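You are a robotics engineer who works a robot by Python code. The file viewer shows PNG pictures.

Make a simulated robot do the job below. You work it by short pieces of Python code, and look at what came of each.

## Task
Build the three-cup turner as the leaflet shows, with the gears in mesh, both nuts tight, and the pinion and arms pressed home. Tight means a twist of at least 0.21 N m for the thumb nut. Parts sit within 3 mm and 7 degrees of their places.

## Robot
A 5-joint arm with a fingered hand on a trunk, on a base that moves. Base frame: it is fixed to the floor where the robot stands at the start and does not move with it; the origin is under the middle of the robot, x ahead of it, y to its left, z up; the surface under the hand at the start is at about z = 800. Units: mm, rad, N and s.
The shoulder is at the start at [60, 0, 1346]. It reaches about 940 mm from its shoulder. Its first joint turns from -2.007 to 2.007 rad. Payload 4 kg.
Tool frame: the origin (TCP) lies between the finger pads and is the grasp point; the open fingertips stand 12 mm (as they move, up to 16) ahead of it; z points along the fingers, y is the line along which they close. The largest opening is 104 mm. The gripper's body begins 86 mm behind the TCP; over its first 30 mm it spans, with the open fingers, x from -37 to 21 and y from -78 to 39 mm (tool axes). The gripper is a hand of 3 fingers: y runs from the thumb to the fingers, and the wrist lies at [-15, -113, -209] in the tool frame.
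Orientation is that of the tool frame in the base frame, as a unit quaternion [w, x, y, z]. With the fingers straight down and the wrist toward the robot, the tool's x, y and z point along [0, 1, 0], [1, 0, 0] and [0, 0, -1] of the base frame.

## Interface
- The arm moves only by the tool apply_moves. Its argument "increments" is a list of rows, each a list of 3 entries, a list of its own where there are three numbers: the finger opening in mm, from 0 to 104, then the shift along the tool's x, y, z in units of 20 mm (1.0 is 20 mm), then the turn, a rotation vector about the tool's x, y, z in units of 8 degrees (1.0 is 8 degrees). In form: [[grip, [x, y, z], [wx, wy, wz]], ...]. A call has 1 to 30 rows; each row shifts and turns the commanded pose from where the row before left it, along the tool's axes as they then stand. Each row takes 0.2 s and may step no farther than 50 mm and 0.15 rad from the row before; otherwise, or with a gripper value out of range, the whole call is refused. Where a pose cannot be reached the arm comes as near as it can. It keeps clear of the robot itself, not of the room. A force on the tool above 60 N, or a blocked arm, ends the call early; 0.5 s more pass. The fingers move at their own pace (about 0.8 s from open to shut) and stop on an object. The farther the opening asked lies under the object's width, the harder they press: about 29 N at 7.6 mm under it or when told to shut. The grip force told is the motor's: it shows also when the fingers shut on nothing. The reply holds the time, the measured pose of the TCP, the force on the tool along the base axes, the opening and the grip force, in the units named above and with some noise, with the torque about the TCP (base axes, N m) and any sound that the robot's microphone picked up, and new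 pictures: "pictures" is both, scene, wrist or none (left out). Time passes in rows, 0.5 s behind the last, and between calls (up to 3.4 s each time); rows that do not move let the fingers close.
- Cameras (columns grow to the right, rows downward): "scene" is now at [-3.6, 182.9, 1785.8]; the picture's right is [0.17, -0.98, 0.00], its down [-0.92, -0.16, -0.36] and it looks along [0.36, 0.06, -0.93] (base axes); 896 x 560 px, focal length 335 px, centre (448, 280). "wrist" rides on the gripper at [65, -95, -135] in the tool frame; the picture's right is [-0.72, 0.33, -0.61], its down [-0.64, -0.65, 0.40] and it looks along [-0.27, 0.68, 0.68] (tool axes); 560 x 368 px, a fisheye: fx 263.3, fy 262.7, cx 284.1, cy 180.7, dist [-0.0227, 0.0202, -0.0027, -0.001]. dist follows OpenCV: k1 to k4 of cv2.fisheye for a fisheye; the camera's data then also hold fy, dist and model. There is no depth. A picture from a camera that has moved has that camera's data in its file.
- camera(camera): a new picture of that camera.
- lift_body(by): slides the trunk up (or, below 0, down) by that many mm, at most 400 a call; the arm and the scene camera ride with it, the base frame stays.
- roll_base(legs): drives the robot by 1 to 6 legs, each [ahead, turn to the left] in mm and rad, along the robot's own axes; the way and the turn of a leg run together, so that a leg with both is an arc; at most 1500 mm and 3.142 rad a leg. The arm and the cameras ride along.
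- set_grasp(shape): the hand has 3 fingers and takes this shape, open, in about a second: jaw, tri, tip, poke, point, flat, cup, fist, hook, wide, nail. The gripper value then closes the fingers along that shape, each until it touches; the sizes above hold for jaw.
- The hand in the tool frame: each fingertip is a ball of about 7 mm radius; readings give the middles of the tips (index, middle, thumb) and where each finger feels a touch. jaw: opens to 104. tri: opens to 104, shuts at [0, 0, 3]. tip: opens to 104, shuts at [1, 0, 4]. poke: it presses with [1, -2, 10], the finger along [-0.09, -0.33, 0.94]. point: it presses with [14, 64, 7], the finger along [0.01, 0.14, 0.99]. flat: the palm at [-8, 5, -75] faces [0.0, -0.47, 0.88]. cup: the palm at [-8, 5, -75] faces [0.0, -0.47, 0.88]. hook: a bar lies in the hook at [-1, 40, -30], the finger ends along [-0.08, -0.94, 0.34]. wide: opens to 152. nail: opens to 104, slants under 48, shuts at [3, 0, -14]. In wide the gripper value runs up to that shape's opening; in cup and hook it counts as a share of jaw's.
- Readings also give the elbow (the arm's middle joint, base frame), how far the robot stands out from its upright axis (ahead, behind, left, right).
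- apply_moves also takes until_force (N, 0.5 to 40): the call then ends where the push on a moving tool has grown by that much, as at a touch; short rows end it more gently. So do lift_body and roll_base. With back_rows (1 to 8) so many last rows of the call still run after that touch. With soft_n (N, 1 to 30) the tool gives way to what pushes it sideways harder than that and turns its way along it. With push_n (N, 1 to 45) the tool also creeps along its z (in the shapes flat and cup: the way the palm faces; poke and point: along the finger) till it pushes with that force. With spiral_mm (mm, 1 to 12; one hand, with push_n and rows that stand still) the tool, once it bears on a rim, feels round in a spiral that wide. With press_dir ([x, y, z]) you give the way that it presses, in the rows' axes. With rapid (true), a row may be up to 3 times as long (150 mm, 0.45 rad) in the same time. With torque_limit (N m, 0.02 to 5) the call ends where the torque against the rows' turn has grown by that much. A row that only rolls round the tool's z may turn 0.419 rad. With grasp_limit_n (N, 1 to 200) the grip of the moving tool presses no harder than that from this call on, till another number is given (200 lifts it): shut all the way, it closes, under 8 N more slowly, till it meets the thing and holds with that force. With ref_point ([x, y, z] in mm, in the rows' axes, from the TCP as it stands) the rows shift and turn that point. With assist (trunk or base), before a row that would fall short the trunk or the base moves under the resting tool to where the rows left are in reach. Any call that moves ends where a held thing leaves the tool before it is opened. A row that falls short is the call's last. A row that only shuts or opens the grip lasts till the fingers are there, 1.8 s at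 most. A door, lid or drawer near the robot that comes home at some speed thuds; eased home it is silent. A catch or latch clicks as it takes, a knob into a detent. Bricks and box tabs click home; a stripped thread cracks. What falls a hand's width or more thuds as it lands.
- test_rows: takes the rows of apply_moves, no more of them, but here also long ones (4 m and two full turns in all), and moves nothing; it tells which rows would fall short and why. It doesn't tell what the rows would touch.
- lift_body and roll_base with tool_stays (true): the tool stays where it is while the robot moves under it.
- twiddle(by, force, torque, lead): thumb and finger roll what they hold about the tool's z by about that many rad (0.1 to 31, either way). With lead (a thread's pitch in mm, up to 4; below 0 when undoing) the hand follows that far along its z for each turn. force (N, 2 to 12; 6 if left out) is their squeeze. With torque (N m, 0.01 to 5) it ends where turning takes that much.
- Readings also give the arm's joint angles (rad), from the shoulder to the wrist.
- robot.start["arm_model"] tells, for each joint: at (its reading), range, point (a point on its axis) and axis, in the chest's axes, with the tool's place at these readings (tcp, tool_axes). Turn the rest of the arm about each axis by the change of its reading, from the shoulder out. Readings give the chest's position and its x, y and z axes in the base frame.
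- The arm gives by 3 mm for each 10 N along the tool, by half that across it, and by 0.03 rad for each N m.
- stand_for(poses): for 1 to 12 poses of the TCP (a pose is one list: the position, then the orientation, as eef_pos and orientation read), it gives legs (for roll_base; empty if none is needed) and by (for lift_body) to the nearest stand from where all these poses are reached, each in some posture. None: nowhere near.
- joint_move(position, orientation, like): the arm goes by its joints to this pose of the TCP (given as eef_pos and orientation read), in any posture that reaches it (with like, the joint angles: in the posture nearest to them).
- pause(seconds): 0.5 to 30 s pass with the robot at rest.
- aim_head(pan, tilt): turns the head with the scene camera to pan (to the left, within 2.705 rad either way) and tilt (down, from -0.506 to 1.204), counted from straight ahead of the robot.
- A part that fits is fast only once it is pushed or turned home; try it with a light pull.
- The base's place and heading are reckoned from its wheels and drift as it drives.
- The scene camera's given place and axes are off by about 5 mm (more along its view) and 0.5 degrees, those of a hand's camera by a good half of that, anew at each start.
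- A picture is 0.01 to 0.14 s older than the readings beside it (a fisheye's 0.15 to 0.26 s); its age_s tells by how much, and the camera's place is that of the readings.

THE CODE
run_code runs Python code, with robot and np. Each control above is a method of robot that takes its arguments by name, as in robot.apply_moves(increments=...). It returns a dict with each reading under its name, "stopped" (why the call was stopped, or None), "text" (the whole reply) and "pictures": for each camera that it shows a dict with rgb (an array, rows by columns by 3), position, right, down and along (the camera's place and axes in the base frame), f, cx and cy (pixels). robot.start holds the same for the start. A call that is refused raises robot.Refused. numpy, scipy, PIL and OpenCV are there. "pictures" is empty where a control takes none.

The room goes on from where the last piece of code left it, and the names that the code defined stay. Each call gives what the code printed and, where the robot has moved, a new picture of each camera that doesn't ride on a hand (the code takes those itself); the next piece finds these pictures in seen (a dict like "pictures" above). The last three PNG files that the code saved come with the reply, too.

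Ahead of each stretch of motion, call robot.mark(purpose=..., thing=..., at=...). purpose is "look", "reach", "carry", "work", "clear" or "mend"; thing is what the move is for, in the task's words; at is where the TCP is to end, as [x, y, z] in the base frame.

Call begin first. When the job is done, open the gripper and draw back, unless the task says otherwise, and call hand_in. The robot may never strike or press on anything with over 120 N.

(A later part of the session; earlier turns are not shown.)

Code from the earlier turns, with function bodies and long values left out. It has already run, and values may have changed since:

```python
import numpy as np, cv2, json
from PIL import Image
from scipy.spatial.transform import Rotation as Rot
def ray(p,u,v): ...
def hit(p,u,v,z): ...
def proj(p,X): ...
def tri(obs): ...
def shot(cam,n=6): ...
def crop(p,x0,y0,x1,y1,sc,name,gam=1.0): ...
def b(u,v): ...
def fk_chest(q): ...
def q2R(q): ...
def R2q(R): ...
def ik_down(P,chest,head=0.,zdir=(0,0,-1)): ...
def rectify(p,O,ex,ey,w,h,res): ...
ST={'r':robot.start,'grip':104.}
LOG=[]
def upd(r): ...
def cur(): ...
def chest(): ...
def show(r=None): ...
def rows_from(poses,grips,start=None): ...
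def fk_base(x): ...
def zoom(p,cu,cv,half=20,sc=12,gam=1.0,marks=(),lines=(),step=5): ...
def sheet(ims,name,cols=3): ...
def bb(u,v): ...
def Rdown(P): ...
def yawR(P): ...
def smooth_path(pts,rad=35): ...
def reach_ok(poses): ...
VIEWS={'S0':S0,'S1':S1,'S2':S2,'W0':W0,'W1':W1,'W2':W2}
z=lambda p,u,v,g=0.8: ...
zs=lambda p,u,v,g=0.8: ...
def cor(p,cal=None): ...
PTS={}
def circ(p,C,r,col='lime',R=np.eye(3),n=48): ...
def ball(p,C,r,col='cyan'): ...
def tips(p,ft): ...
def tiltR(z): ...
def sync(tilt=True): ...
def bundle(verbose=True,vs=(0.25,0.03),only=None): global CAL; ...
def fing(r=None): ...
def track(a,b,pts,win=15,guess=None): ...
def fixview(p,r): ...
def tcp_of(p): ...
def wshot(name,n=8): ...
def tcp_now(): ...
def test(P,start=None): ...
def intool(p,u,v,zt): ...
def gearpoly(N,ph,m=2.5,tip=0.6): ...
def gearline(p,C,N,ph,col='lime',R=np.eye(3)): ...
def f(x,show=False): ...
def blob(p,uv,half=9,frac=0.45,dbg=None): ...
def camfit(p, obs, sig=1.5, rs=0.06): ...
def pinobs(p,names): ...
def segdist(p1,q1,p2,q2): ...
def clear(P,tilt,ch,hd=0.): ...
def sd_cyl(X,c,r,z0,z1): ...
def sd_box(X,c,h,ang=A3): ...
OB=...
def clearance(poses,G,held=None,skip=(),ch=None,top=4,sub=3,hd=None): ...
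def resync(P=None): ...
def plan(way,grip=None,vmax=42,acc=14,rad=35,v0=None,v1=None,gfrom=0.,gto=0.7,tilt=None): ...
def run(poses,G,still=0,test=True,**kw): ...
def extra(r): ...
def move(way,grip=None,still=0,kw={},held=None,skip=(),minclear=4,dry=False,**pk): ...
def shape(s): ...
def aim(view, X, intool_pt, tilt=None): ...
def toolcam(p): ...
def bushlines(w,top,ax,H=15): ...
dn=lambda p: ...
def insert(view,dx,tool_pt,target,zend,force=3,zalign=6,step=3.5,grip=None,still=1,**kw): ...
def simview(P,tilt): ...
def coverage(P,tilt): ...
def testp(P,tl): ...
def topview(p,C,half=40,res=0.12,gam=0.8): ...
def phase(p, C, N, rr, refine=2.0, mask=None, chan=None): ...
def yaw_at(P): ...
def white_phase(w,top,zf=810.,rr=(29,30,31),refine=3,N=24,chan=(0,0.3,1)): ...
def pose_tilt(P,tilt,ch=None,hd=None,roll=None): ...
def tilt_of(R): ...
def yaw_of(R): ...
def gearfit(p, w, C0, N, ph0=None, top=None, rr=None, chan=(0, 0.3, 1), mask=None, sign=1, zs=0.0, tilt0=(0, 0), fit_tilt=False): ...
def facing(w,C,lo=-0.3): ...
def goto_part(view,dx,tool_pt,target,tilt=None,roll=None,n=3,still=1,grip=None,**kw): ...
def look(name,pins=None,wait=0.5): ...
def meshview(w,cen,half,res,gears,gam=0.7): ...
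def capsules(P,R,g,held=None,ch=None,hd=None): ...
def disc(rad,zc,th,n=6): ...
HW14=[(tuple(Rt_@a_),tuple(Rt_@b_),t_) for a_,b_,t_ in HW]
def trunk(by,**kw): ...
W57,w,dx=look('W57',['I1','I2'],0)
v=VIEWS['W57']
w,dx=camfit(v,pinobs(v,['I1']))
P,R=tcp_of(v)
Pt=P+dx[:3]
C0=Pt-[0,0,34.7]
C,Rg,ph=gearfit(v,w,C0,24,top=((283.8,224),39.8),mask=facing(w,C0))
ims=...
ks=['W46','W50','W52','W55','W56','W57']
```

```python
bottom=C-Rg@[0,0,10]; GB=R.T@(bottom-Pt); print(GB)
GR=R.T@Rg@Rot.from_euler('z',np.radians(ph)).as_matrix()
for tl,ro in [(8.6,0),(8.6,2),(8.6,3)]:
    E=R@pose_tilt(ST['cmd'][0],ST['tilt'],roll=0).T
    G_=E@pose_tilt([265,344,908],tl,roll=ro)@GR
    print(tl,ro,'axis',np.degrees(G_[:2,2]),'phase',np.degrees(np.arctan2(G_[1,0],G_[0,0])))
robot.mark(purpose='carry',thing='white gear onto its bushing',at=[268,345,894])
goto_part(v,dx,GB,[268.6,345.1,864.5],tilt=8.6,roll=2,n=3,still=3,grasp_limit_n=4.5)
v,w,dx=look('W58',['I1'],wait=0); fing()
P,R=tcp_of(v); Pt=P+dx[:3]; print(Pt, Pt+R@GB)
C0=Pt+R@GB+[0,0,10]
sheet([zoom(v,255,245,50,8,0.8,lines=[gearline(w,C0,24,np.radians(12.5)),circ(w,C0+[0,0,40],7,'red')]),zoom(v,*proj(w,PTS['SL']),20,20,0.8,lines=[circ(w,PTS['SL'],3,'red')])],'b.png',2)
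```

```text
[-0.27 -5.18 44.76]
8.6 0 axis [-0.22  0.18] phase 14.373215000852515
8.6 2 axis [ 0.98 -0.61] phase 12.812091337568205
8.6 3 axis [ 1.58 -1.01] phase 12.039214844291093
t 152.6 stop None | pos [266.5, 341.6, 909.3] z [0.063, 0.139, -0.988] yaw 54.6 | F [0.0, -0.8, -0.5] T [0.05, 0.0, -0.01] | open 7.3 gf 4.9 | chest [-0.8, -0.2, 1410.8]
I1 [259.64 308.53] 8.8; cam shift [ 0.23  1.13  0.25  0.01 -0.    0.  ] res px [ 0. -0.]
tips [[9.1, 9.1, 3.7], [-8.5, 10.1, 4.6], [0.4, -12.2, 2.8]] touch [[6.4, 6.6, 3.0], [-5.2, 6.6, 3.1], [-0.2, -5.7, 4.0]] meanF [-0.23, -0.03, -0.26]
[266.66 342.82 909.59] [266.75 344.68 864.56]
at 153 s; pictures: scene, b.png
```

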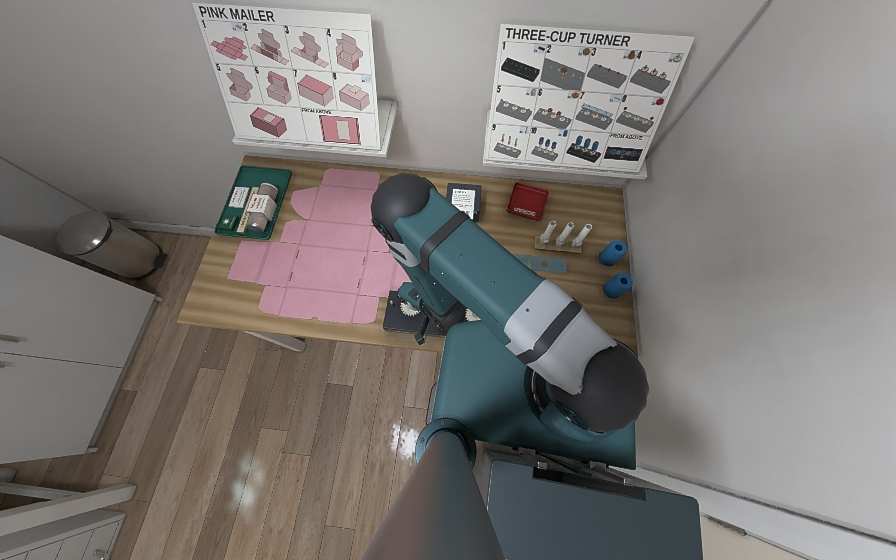

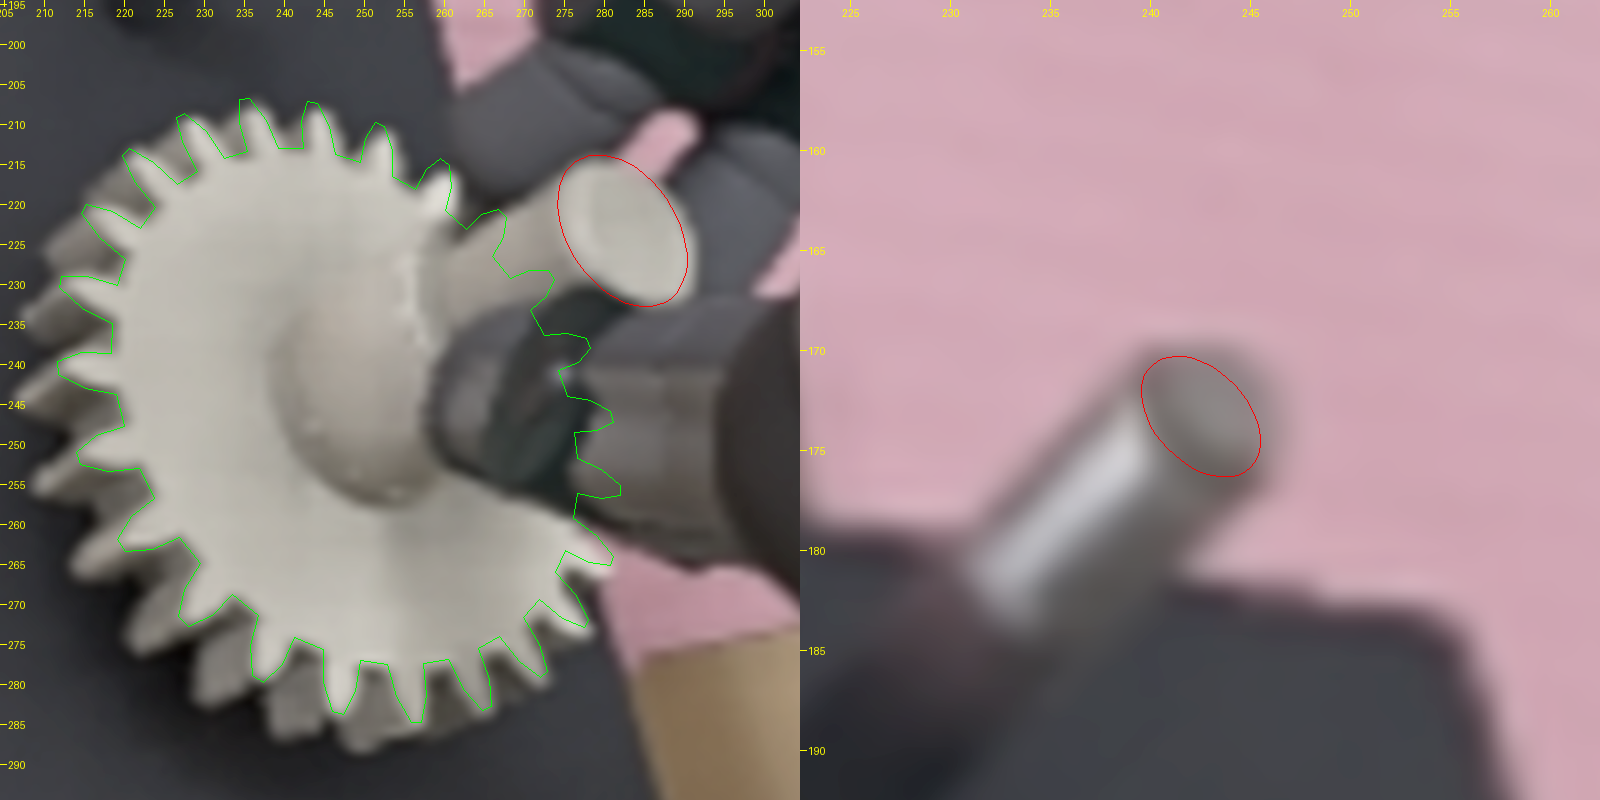

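```python
w,dx=camfit(v,pinobs(v,['I1'])+[(PTS['SL'],np.array([243.1,173.4]))])
Pt=P+dx[:3]; C0=Pt+R@GB+[0,0,10]
C,Rg,ph=gearfit(v,w,C0,24,top=((283.3,223.6),39.8),mask=facing(w,C0))
bottom=C-Rg@[0,0,10]; print(bottom, PTS['P1']); GB2=R.T@(bottom-Pt); print(GB2,GB)
```

```text
I1 [259.64 308.53] 8.8; cam shift [-0.04  1.13  0.31 -0.01 -0.01  0.03] res px [ 0.2 -0.1 -0.3  0. ]
gear centre [266.82 344.4 ] z 874.6 tilt deg [-0.27  0.76] phase 11.3 amp 31.8
[266.68 344.36 864.63] [268.59 345.12 860.77]
[-0.63 -5.32 44.73] [-0.27 -5.18 44.76]
at 153 s; pictures: none, as the robot has not moved
```

```python
goto_part(v,dx,GB2,[268.6,345.1,862.8],roll=3,n=2,still=0)
Pc=ST['cmd'][0]
Ps=[Pc+[0,0,-k] for k in np.arange(1,6)*3.1]
r=run([(P_,pose_tilt(P_,ST['tilt'])) for P_ in Ps],[0]*5,still=2,until_force=3.5)
v,w,dx=look('W59',['I1']); fing()
P,R=tcp_of(v); Pt=P+dx[:3]; print(Pt, Pt+R@GB2)
C0=np.array([268.6,345.1,859.3])
sheet([zoom(v,255,245,50,8,0.8,lines=[gearline(w,C0,24,np.radians(10.5)),circ(w,C0+[0,0,40],7,'red')]),zoom(v,*proj(w,PTS['SL']),20,20,0.8,lines=[circ(w,PTS['SL'],3,'red')])],'b.png',2)
```

```text
t 153.3 stop None | pos [269.5, 342.5, 908.7] z [0.057, 0.143, -0.988] yaw 53.8 | F [0.9, -0.4, -0.2] T [-0.02, -0.04, -0.01] | open 7.3 gf 4.6 | chest [-0.7, -0.2, 1410.8]
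t 155.1 stop stopped in row 7: the force on the tool changed by as much as was asked; the commanded pose now lies on the row's line, as far along as the tool got | pos [268.9, 344.7, 893.9] z [0.057, 0.143, -0.988] yaw 53.8 | F [0.1, -0.7, 1.5] T [-0.02, 0.01, -0.03] | open 7.2 gf 4.7 | chest [-1.0, -0.4, 1410.7]
   >> stopped in row 7: the force on the tool changed by as much as was asked; the commanded pose now lies on the row's line, as far along as the tool got
t 155.6 stop None | pos [269.0, 344.7, 893.9] z [0.057, 0.143, -0.988] yaw 53.8 | F [-0.9, -0.2, 1.4] T [0.0, 0.03, 0.01] | open 7.2 gf 4.9 | chest [-0.9, -0.3, 1410.8]
I1 [271.71 307.25] 9.4; cam shift [-0.14 -0.19 -0.12 -0.    0.   -0.  ] res px [-0.  0.]
tips [[9.1, 9.1, 3.7], [-8.7, 11.0, 2.6], [0.4, -12.2, 2.8]] touch [[5.5, 5.8, 2.5], [-3.8, 7.4, 3.6], [0.1, -6.9, 3.6]] meanF [-0.27, -0.2, 1.47]
[268.99 344.37 893.74] [268.95 346.16 848.73]
at 156 s; pictures: scene, b.png
```

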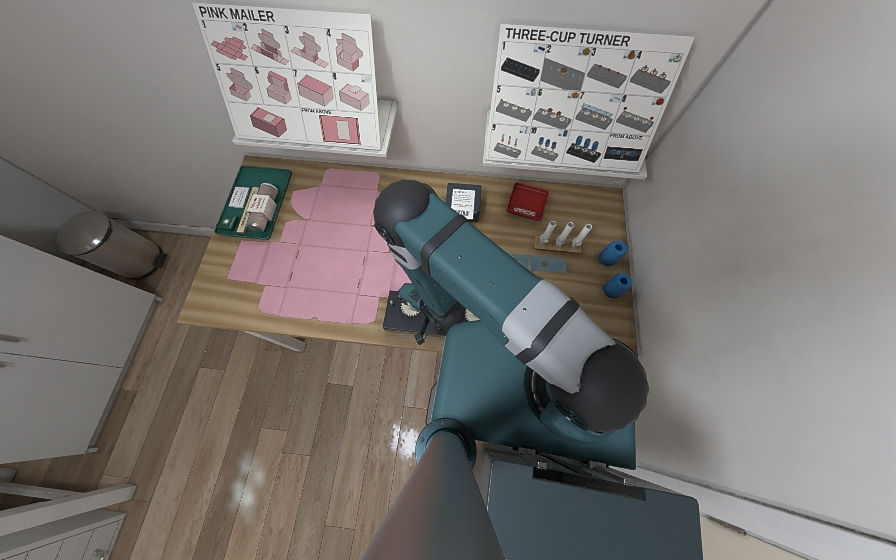

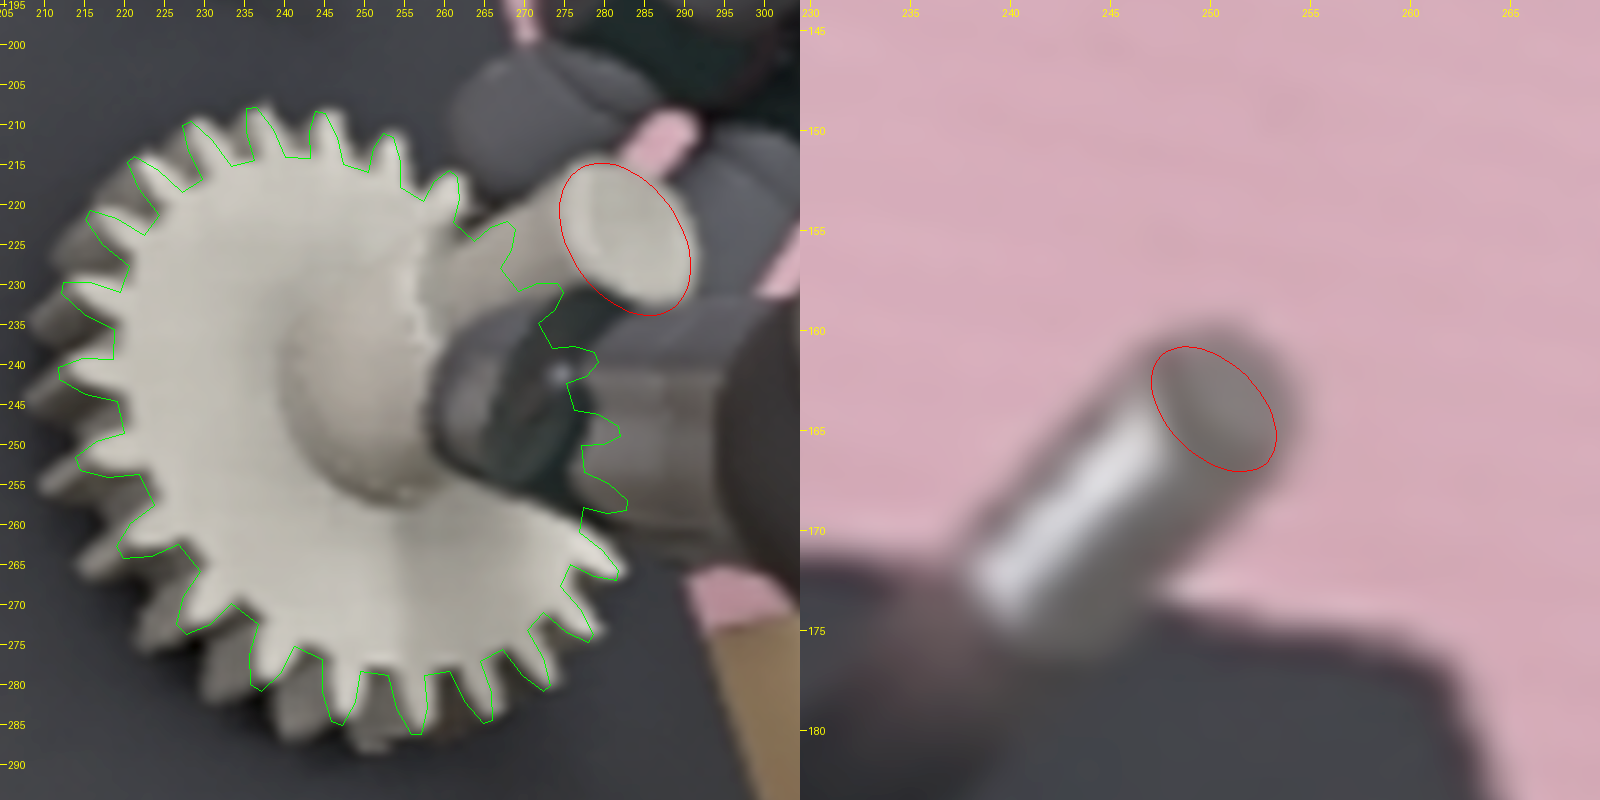

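```python
C,Rg,ph=gearfit(v,w,np.array([268.6,345.1,859.3]),24,top=((283.3,224),39.8),mask=facing(w,C0))
S=VIEWS['S6']; ws=cor(S)
Image.fromarray(S['rgb']).resize((1612,1008),Image.LANCZOS).save('a.png')
ims=[]
for X in [(577,446),(722,446),(738,394),(411.9,127.1),(415,243),(240.3,-55)]:
    ims.append(zoom(S,*proj(ws,[*X,812]),14,16,0.8,lines=[circ(ws,[*X,800],7,'red'),circ(ws,[*X,824],7,'lime')]))
sheet(ims,'b.png',3)
```

```text
gear centre [269.72 346.04] z 859.3 tilt deg [ 0.85 -0.58] phase 10.7 amp 34.9
at 156 s; pictures: a.png, b.png
```

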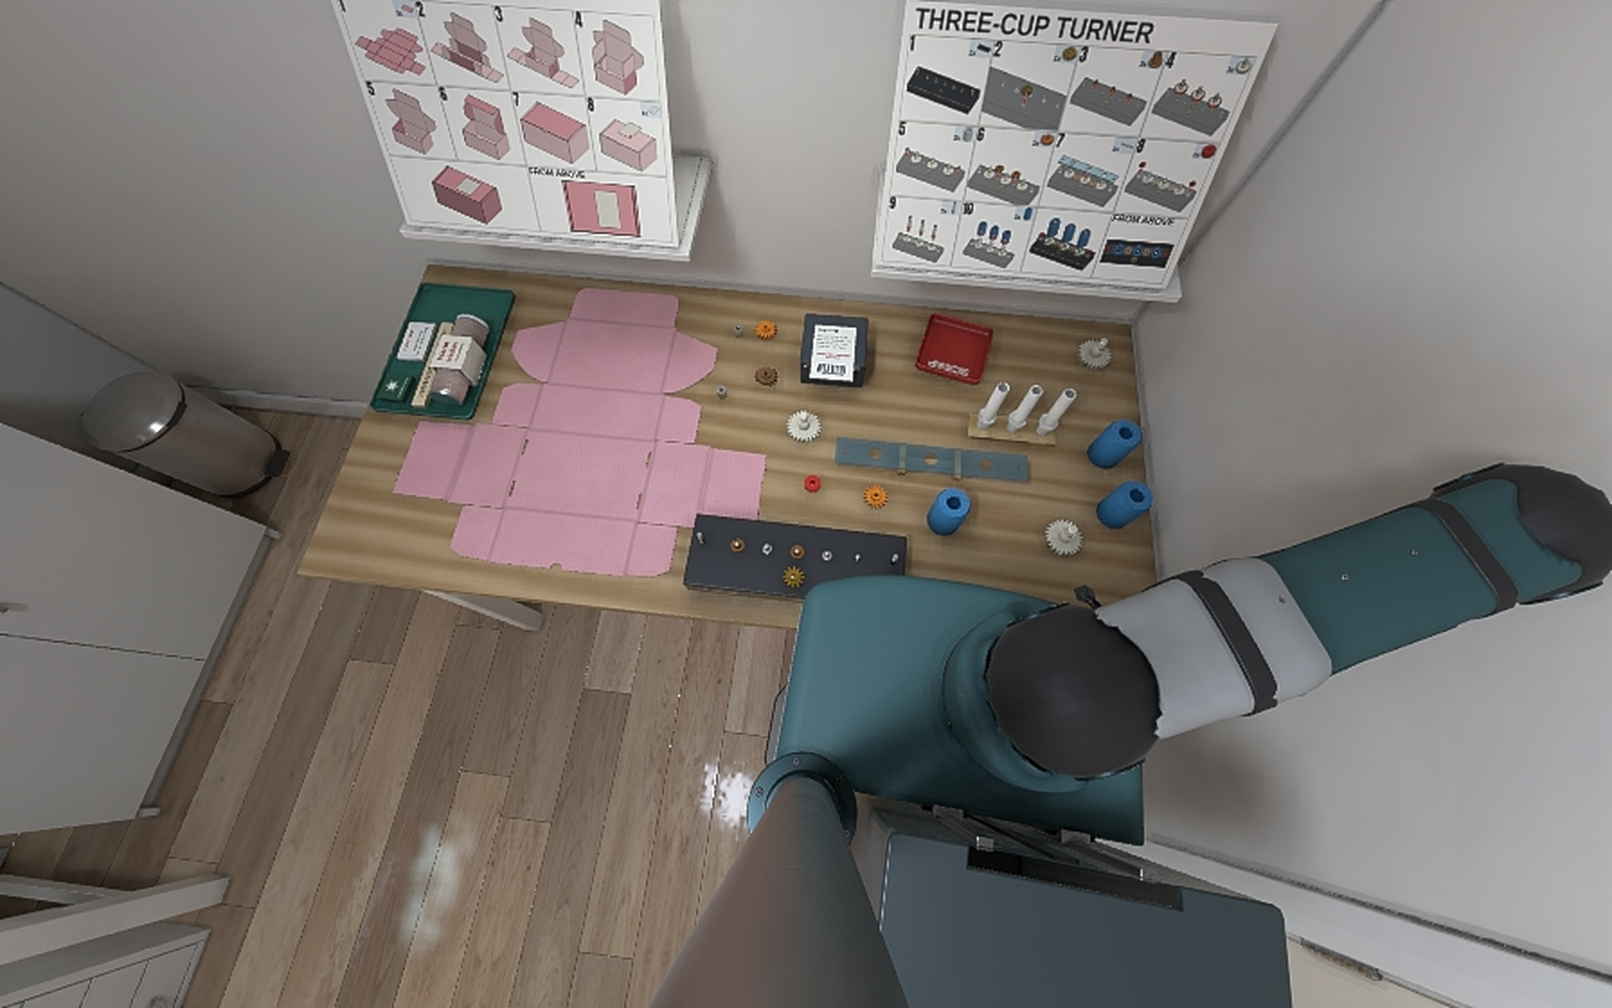

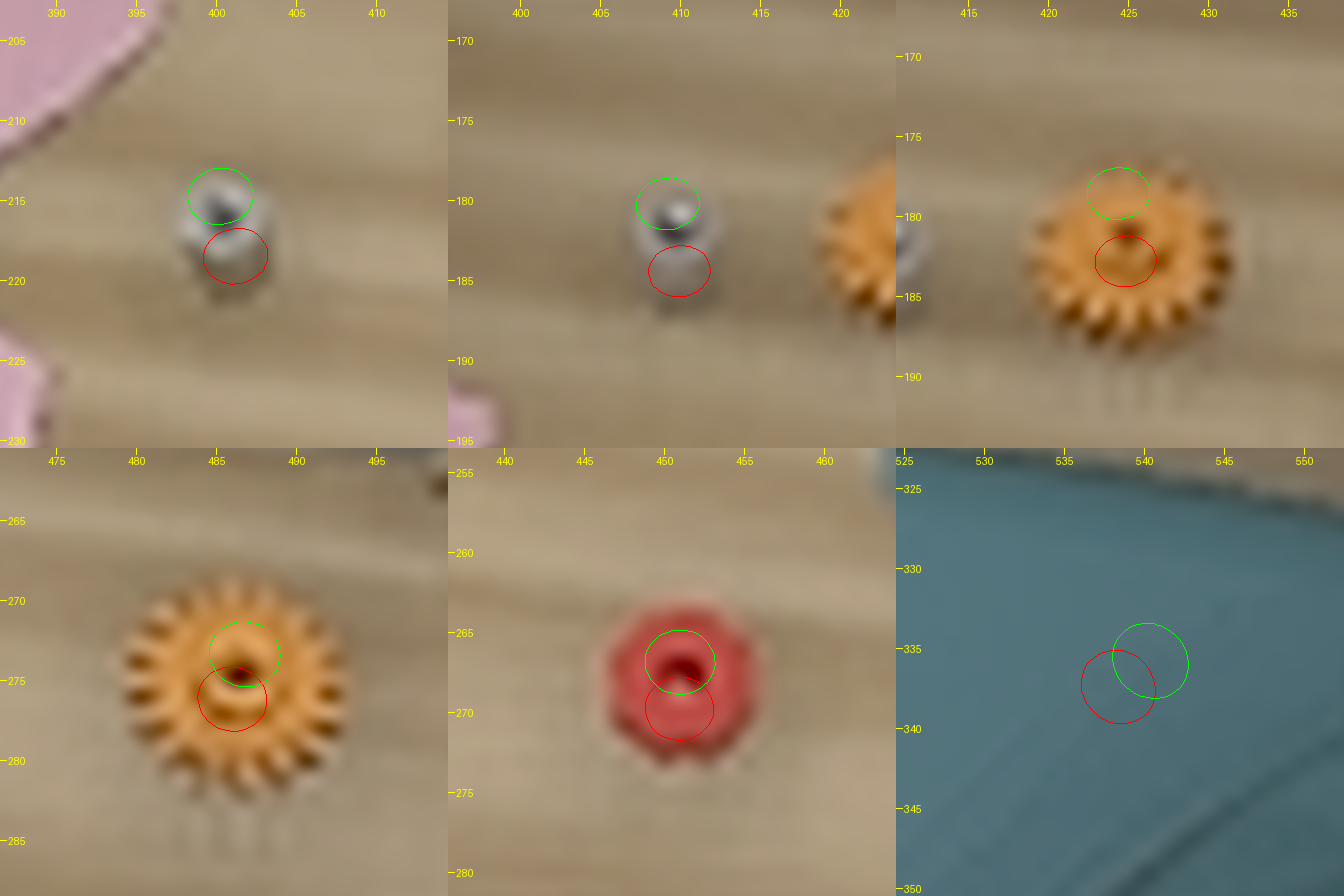

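```python
OB['g1']=('c',(268.6,345.1),10,846,900); OB['g1d']=('c',(268.6,345.1),33,846,860)
OB['or2']=('c',(738,394),23,800,816); OB['brown']=('c',(629,372),23,800,816); OB['or1']=('c',(412,127),23,800,816); OB['nut1']=('c',(415,243),15,800,813)
robot.mark(purpose='clear',thing='white gear',at=[269,345,925])
r=run([ST['cmd']],[27],still=0)
Pc=ST['cmd'][0]
robot.mark(purpose='reach',thing='grey spacer',at=[573,445,820])
ST['roll']=0.
poses,G=plan([(Pc[0],Pc[1],935,8.6),(480,420,935,3),(568,441,862,0)],30,rad=22,gfrom=.3)
# ease the small roll out on the way
n=len(poses); poses=[(p_,pose_tilt(p_,tilt_of(R_),roll=3*max(0,1-max(0,k-1)/4))) for k,(p_,R_) in enumerate(poses)]
print([p_.round(0).tolist() for p_,_ in poses])
clearance(poses,G,skip=('g1',))
r=run(poses,G,still=3)
v=wshot('W60'); w=cor(v); fing()
Image.fromarray(v['rgb']).resize((1120,736),Image.LANCZOS).save('a.png')
X=np.array([573,445,822.])
zoom(v,*proj(w,X),30,14,0.8,lines=[circ(w,[*X[:2],800],8,'red'),circ(w,X,8)]).save('b.png')
```

```text
t 156.8 stop None | pos [269.1, 344.8, 893.5] z [0.055, 0.144, -0.988] yaw 53.8 | F [0.4, -0.3, -0.4] T [-0.02, -0.01, -0.01] | open 26.6 gf 0.1 | chest [-0.7, -0.2, 1410.8]
[[269.0, 345.0, 903.0], [271.0, 346.0, 926.0], [303.0, 357.0, 935.0], [341.0, 370.0, 935.0], [379.0, 384.0, 935.0], [417.0, 397.0, 935.0], [455.0, 411.0, 935.0], [491.0, 423.0, 925.0], [522.0, 430.0, 900.0], [548.0, 436.0, 879.0], [563.0, 440.0, 866.0], [568.0, 441.0, 862.0]]
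clear: [('pins', (20, 'thumb', [269.0, 345.0, 897.0])), ('bushes', (20, 'thumb', [269.0, 345.0, 897.0])), ('g1d', (23, 'thumb', [269.0, 345.0, 897.0])), ('sp2', (25, 'idx', [568.0, 441.0, 862.0]))]
t 159.9 stop None | pos [568.3, 437.6, 861.0] z [-0.003, -0.001, -1.0] yaw 39.6 | F [1.6, -0.2, 0.7] T [0.01, 0.01, 0.03] | open 29.3 gf 0.0 | chest [-0.7, -0.2, 1410.8]
tips [[9.3, 22.7, 3.8], [-9.6, 22.0, 3.7], [0.3, -23.1, 2.3]] touch None meanF [0.65, -0.07, -0.14]
at 160 s; pictures: scene, a.png, b.png
```

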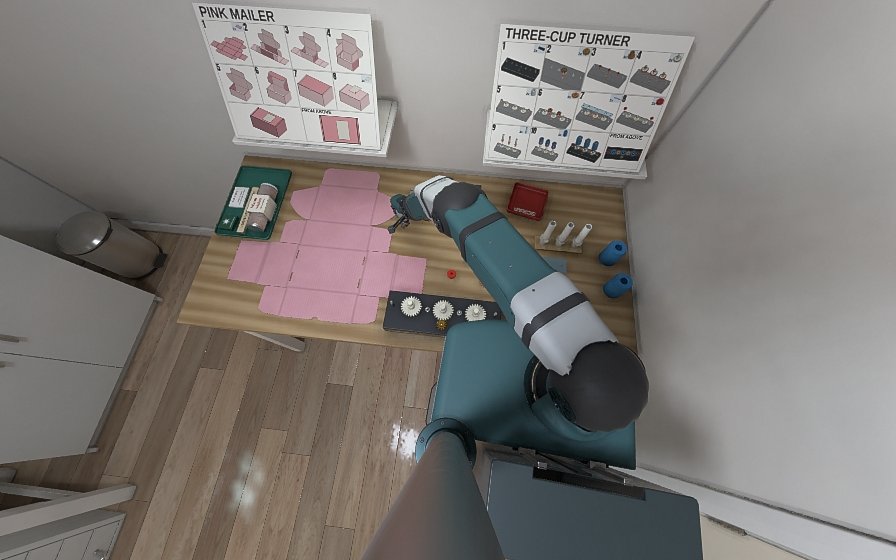

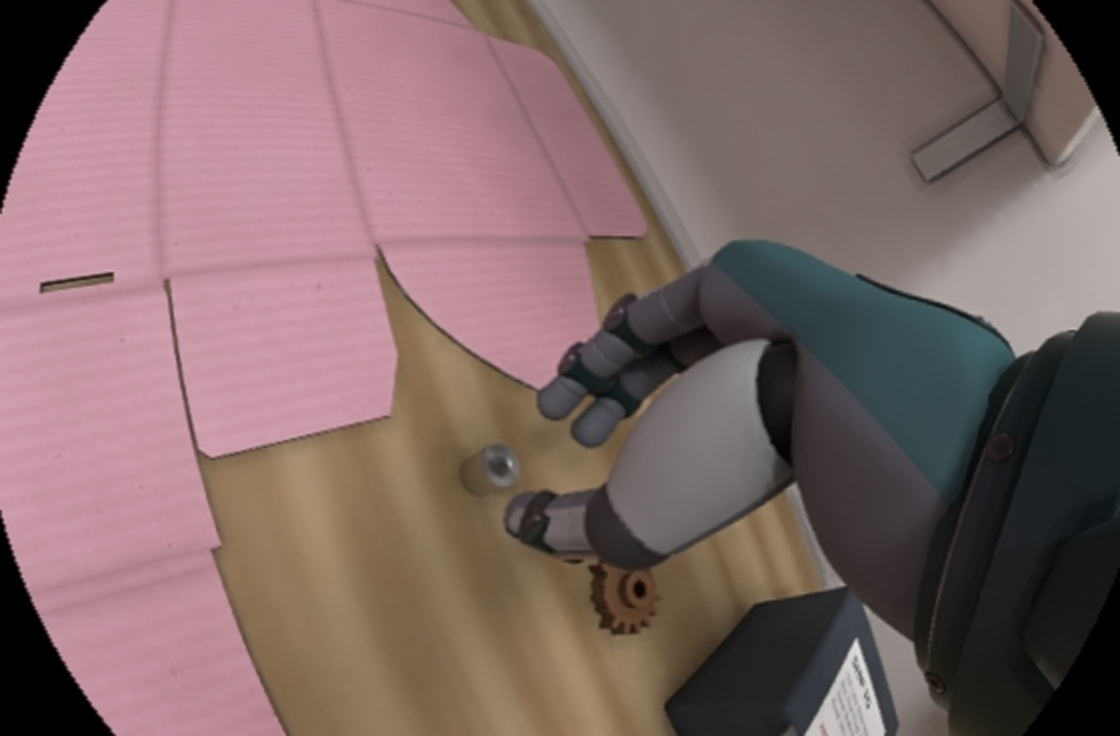

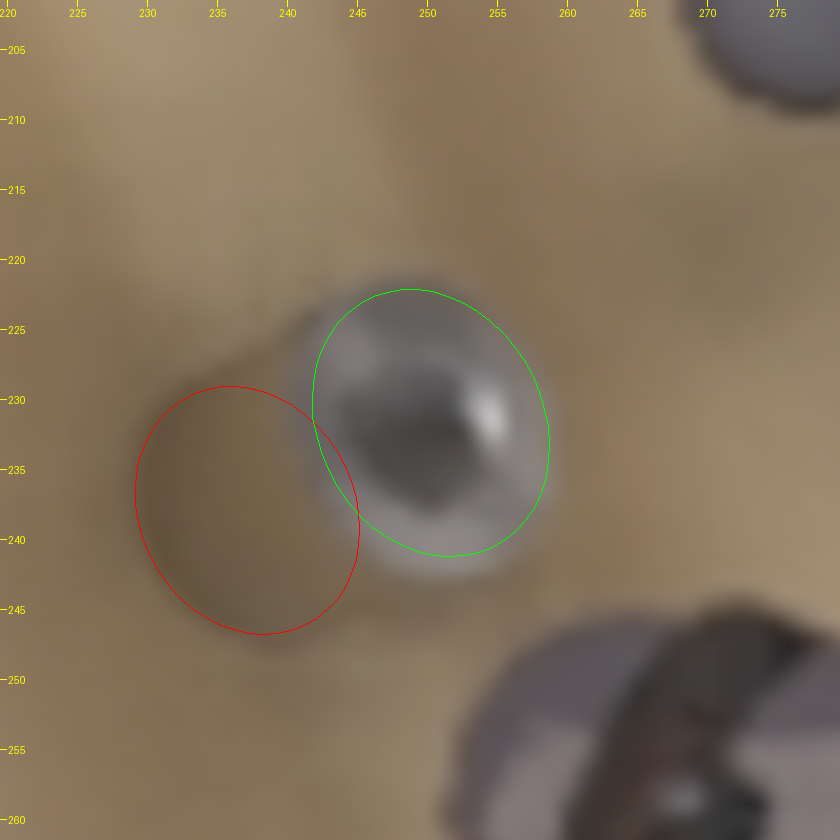

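```python
B=hit(w,237.9,238.1,800); print(B)
for zt in (818,820,822,824): print(hit(w,250.3,232.3,zt))
T=hit(w,250.3,232.3,821.5)
zoom(v,246,235,22,20,0.7,lines=[circ(w,[*T[:2],800],9,'red'),circ(w,T,9),circ(w,T,4.5,'cyan')]).save('b.png')
print(tcp_of(v)[0], ST['cmd'][0])
```

```text
[573.52 444.7  800.  ]
[575.49 444.93 818.  ]
[574.09 444.73 820.  ]
[572.68 444.53 822.  ]
[571.27 444.32 824.  ]
[568.14 437.75 860.93] [568. 441. 862.]
at 160 s; pictures: b.png
```

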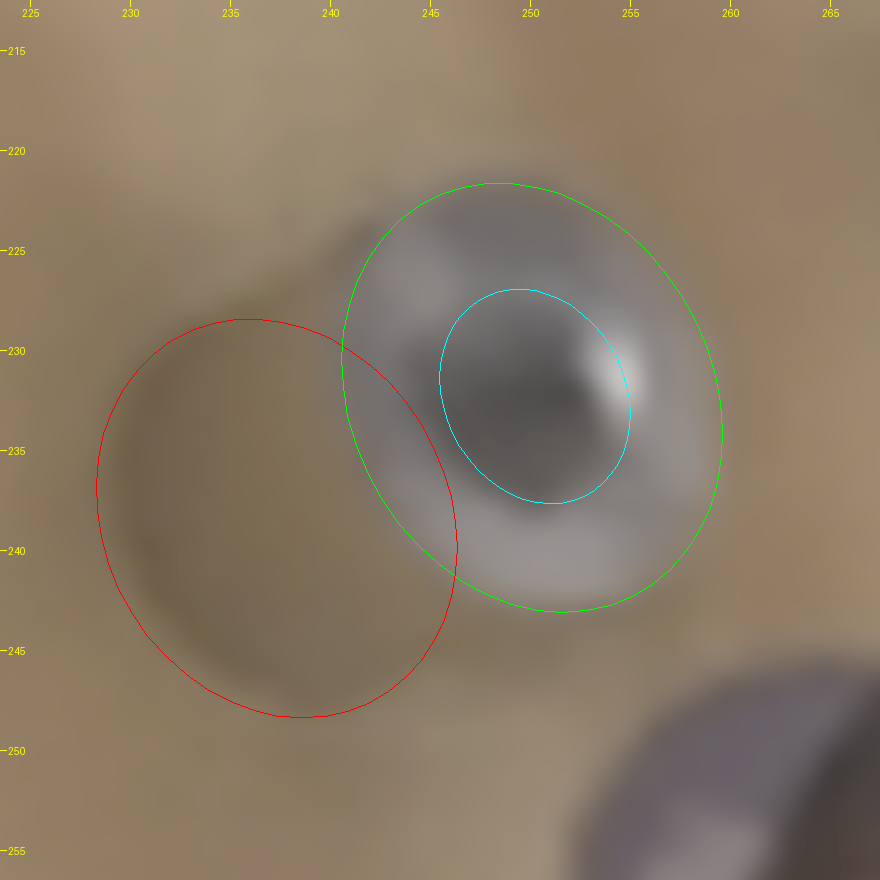

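```python
X=np.array([573.1,444.6,800.])
A=aim(v,X,(0.3,0.5,18.3)); print(A)
del OB['sp2']
r=move([(A[0],A[1],A[2]+22),A],grip=30,still=2,rad=12,vmax=16,acc=9)
v=wshot('W61'); w=cor(v); fing()
print('top in tool',intool(v,*proj(w,[*X[:2],821.5]),-3.2))
tc=toolcam(v)
zoom(v,272,228,30,14,0.7,lines=[circ(tc,[0.3,0.5,-3.2],9),circ(tc,[0.3,0.5,18.3],9,'red')]).save('b.png')
```

```text
[572.76 447.3  819.37]
clear: [('brown', (58, 'mid', [573.0, 447.0, 826.0])), ('labelbox', (96, 'roll', [573.0, 447.0, 819.0])), ('sp1', (103, 'mid', [573.0, 447.0, 819.0])), ('shelf2', (105, 'roll', [568.0, 441.0, 860.0]))]
t 161.4 stop None | pos [574.6, 445.1, 819.9] z [-0.003, -0.001, -1.0] yaw 39.6 | F [-0.3, -0.2, 1.0] T [0.0, 0.01, 0.04] | open 29.3 gf 0.0 | chest [-0.7, -0.2, 1410.8]
tips [[9.3, 22.7, 3.8], [-9.6, 22.0, 3.7], [0.3, -23.1, 2.3]] touch None meanF [0.51, 0.04, -0.16]
top in tool [ 1.23 -2.34 -3.2 ]
at 161 s; pictures: scene, b.png
```

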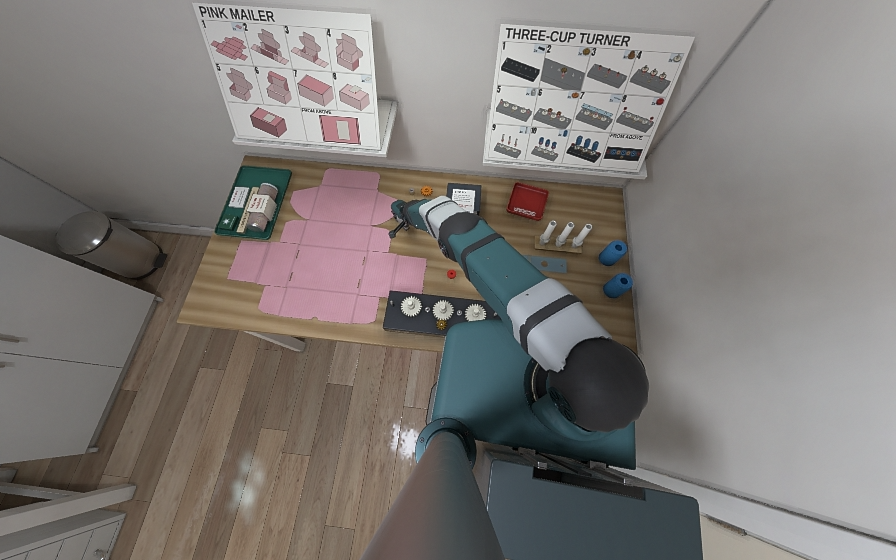

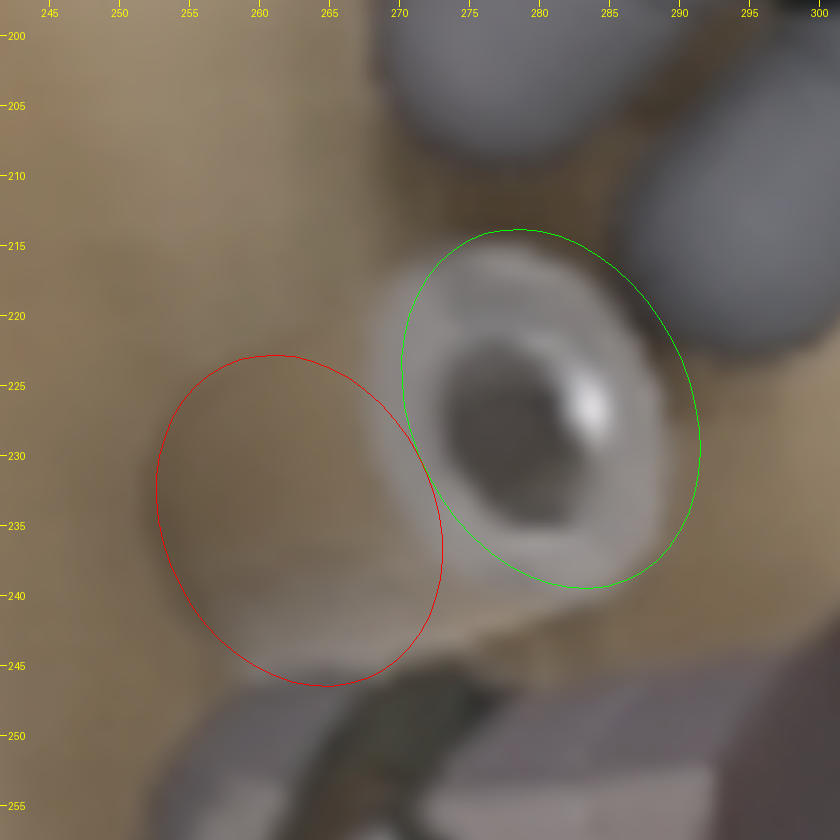

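```python
print(intool(v,278.2,227.8,-0.5),intool(v,262,235,19.5))
Pc=ST['cmd'][0]+[0,0,-1.5]
r=run([(Pc,pose_tilt(Pc,0))]*2,[26,0],grasp_limit_n=4.5); fing()
robot.mark(purpose='carry',thing='grey spacer onto the right stud',at=[282,85,866])
HS=((0,0,0),(0,0,12),9)
way=[(Pc[0],Pc[1],880),(440,300,935),(330,110,935),(282.4,85.4,915)]
move(way,held=HS,dry=True,rad=30)
```

```text
[ 0.62  0.15 -0.5 ] [ 0.45  0.38 19.5 ]
t 162.9 stop None | pos [574.7, 444.0, 816.6] z [-0.003, -0.001, -1.0] yaw 39.6 | F [0.8, -0.4, 0.0] T [-0.03, 0.01, 0.01] | open 13.4 gf 2.6 | chest [-0.7, -0.2, 1410.8]
tips [[9.0, 14.3, 4.2], [-9.0, 9.4, 4.6], [-0.7, -16.5, 2.9]] touch None meanF None
clear: [('SR', (9, 'held', [282.0, 85.0, 915.0])), ('g3', (34, 'idx', [286.0, 87.0, 917.0])), ('g3d', (41, 'held', [282.0, 85.0, 915.0])), ('base', (47, 'held', [282.0, 85.0, 915.0]))]
16 rows; every row is in reach
at 163 s; pictures: scene
```

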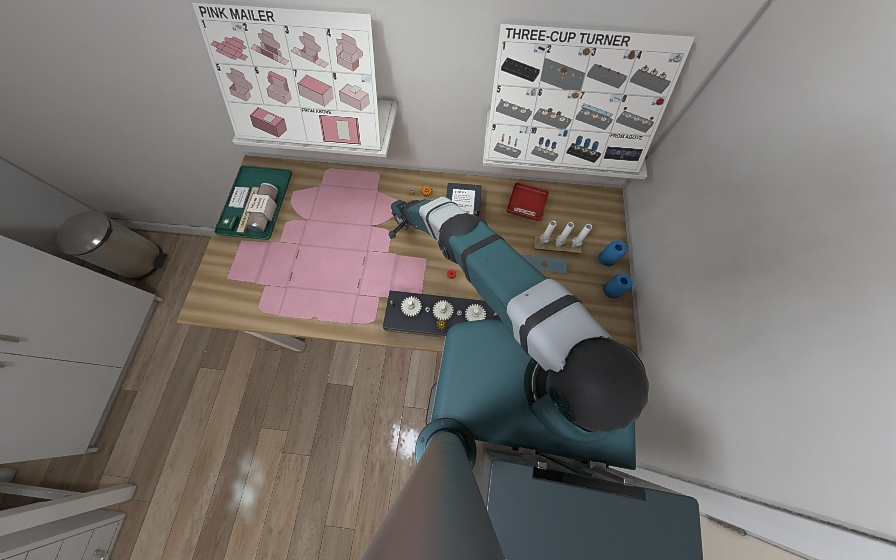

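```python
rr=robot.camera(camera='wrist'); print({k:rr[k] for k in rr if k in('opening','gripper_force','fingertips','touch','clock','eef_pos')})
v=wshot('W62'); tc=toolcam(v)
zoom(v,272,228,30,14,0.7,lines=[circ(tc,[0.3,0.5,-2],9),circ(tc,[0.3,0.5,18],9,'red')]).save('b.png')
```

```text
{}
at 163 s; pictures: b.png
```

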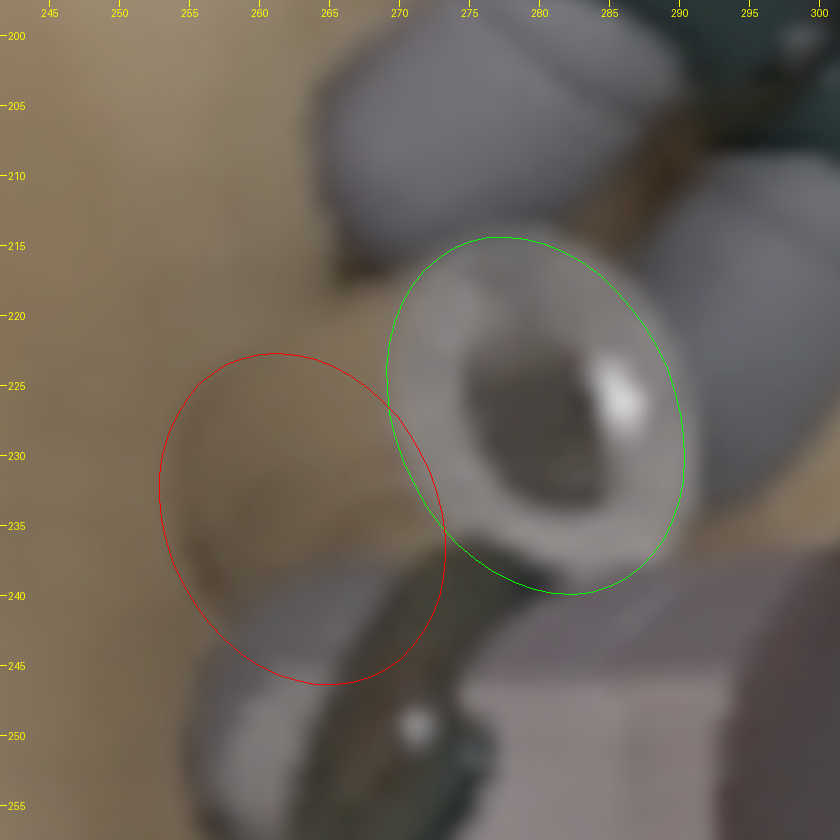

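```python
poses,G=plan(way,rad=30)
poses=[ST['cmd']]*2+poses; G=np.r_[0,0,G]
r=run(poses,G,still=3); fing()
v=wshot('W63'); w=cor(v); tc=toolcam(v)
Image.fromarray(v['rgb']).resize((1120,736),Image.LANCZOS).save('a.png')
zoom(v,262,232,36,12,0.7,lines=[circ(tc,[0.3,0.5,-2],9),circ(tc,[0.3,0.5,18],9,'red'),circ(w,PTS['SR'],3,'cyan'),circ(w,[*PTS['SR'][:2],847],3,'cyan')]).save('b.png')
```

```text
t 167.2 stop None | pos [281.6, 83.9, 914.2] z [0.001, 0.002, -1.0] yaw 17.1 | F [-0.4, -0.2, -0.5] T [0.02, 0.03, -0.01] | open 9.2 gf 4.7 | chest [-0.7, -0.4, 1410.8]
tips [[9.0, 14.3, 4.2], [-8.9, 6.2, 2.7], [-0.3, -13.0, 3.4]] touch [[7.6, 9.0, 3.9], [-4.5, 2.8, 2.8], [2.0, -6.9, 3.8]] meanF [0.16, -0.1, -0.26]
at 167 s; pictures: scene, a.png, b.png
```

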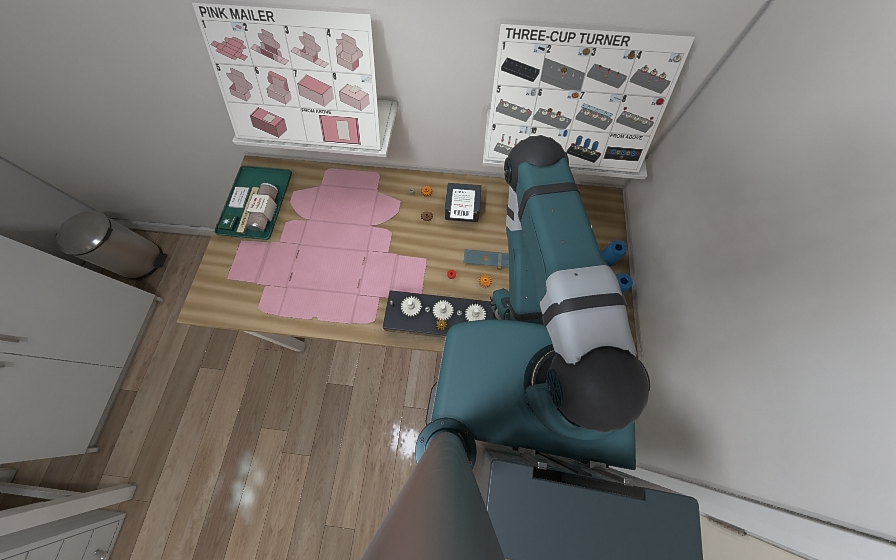

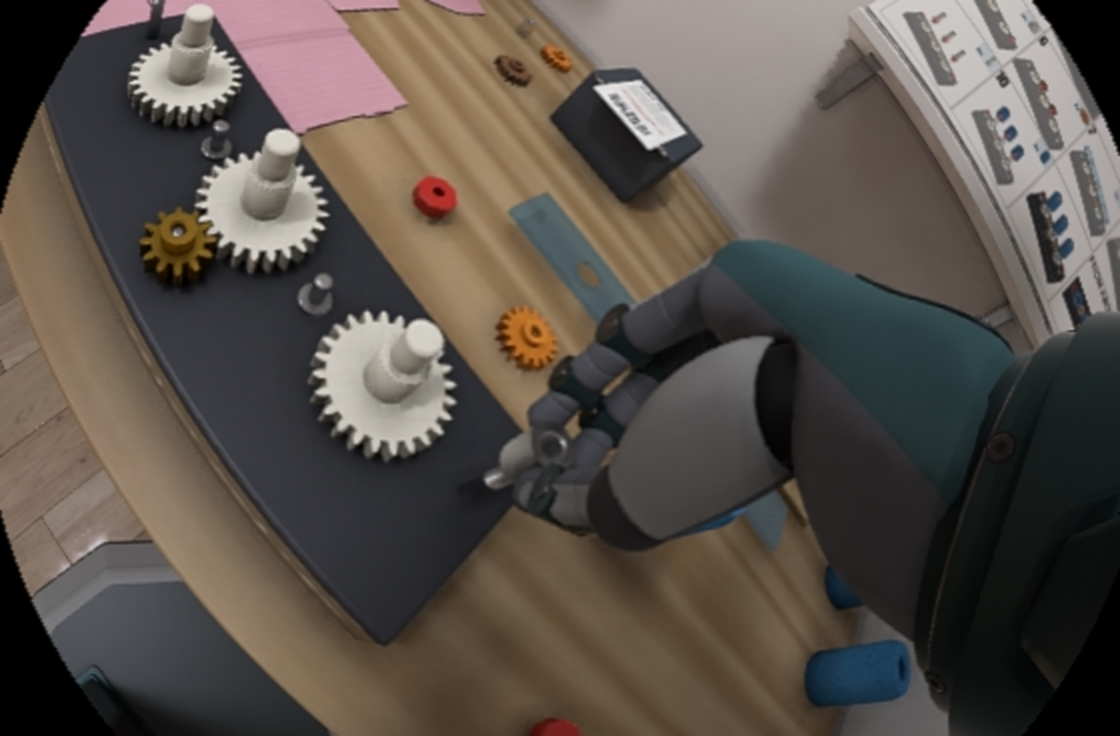

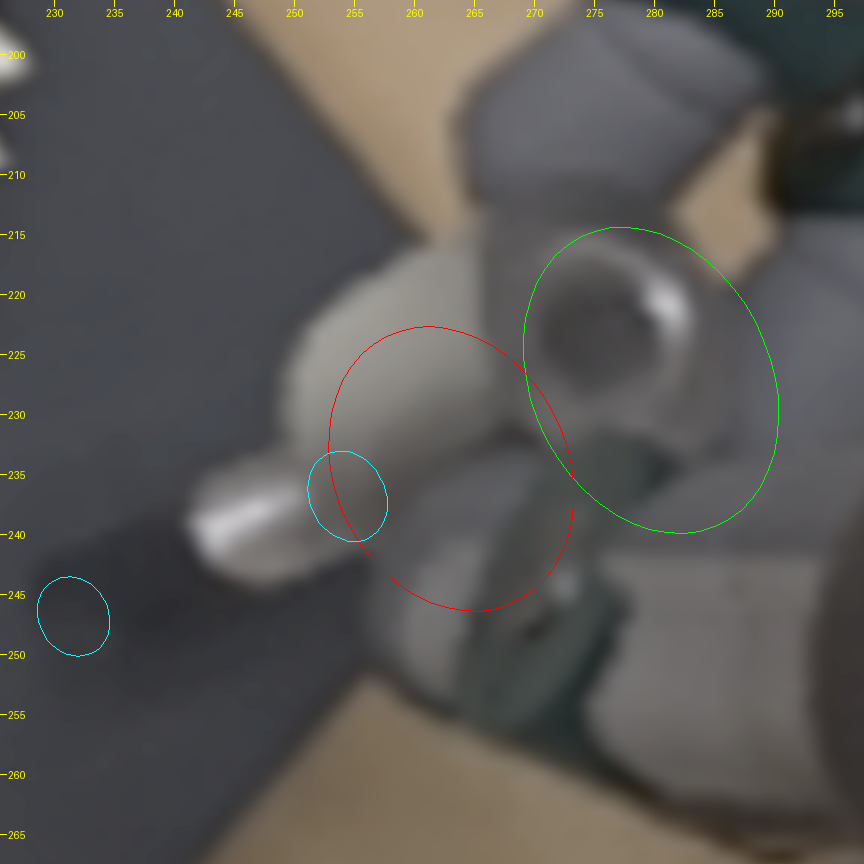

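```python
w,dx=camfit(v,pinobs(v,['I1','I2','M']))
for zt in (-3,-2,-1): print(intool(v,276.0,222.3,zt),intool(v,259.3,229.8,zt+20))
T_=intool(v,276.0,222.3,-2)
gs=[]
for nm,C_ in (('P1',(268.6,345.1)),('P2',(274,244.9)),('P3',(279.2,144.6))):
    C0=np.array([*C_,859.3]); gs.append(gearfit(v,w,C0,24,mask=facing(w,C0)))
sheet([zoom(v,262,232,30,14,0.6,lines=[circ(tc,T_,9),circ(tc,T_,4.6),circ(tc,T_+[0,0,20],9,'red'),circ(w,PTS['SR'],4,'cyan'),circ(w,[*PTS['SR'][:2],847],4,'cyan'),circ(w,[*PTS['SR'][:2],870],4,'cyan')]),zoom(v,262,232,30,14,0.5)],'b.png',2)
```

```text
I1 [110.03  62.69] 6.8; I2 [161.22 140.21] 8.1; M [ 88.77 114.16] 13.7; cam shift [-1.16 -0.21  0.97  0.03 -0.04  0.06] res px [-0.  -1.  -0.3 -0.6  0.3  1.4]
[ 4.99  0.72 -3.  ] [ 5.2  0.9 17. ]
[ 4.52  1.48 -2.  ] [ 4.79  1.55 18.  ]
[ 4.05  2.23 -1.  ] [ 4.39  2.2  19.  ]
gear centre [268.52 344.03] z 859.3 tilt deg [0. 0.] phase 10.9 amp 38.6
gear centre [273.57 245.1 ] z 859.3 tilt deg [0. 0.] phase 10.7 amp 45.4
gear centre [278.56 144.66] z 859.3 tilt deg [0. 0.] phase 10.9 amp 42.7
at 167 s; pictures: b.png
```

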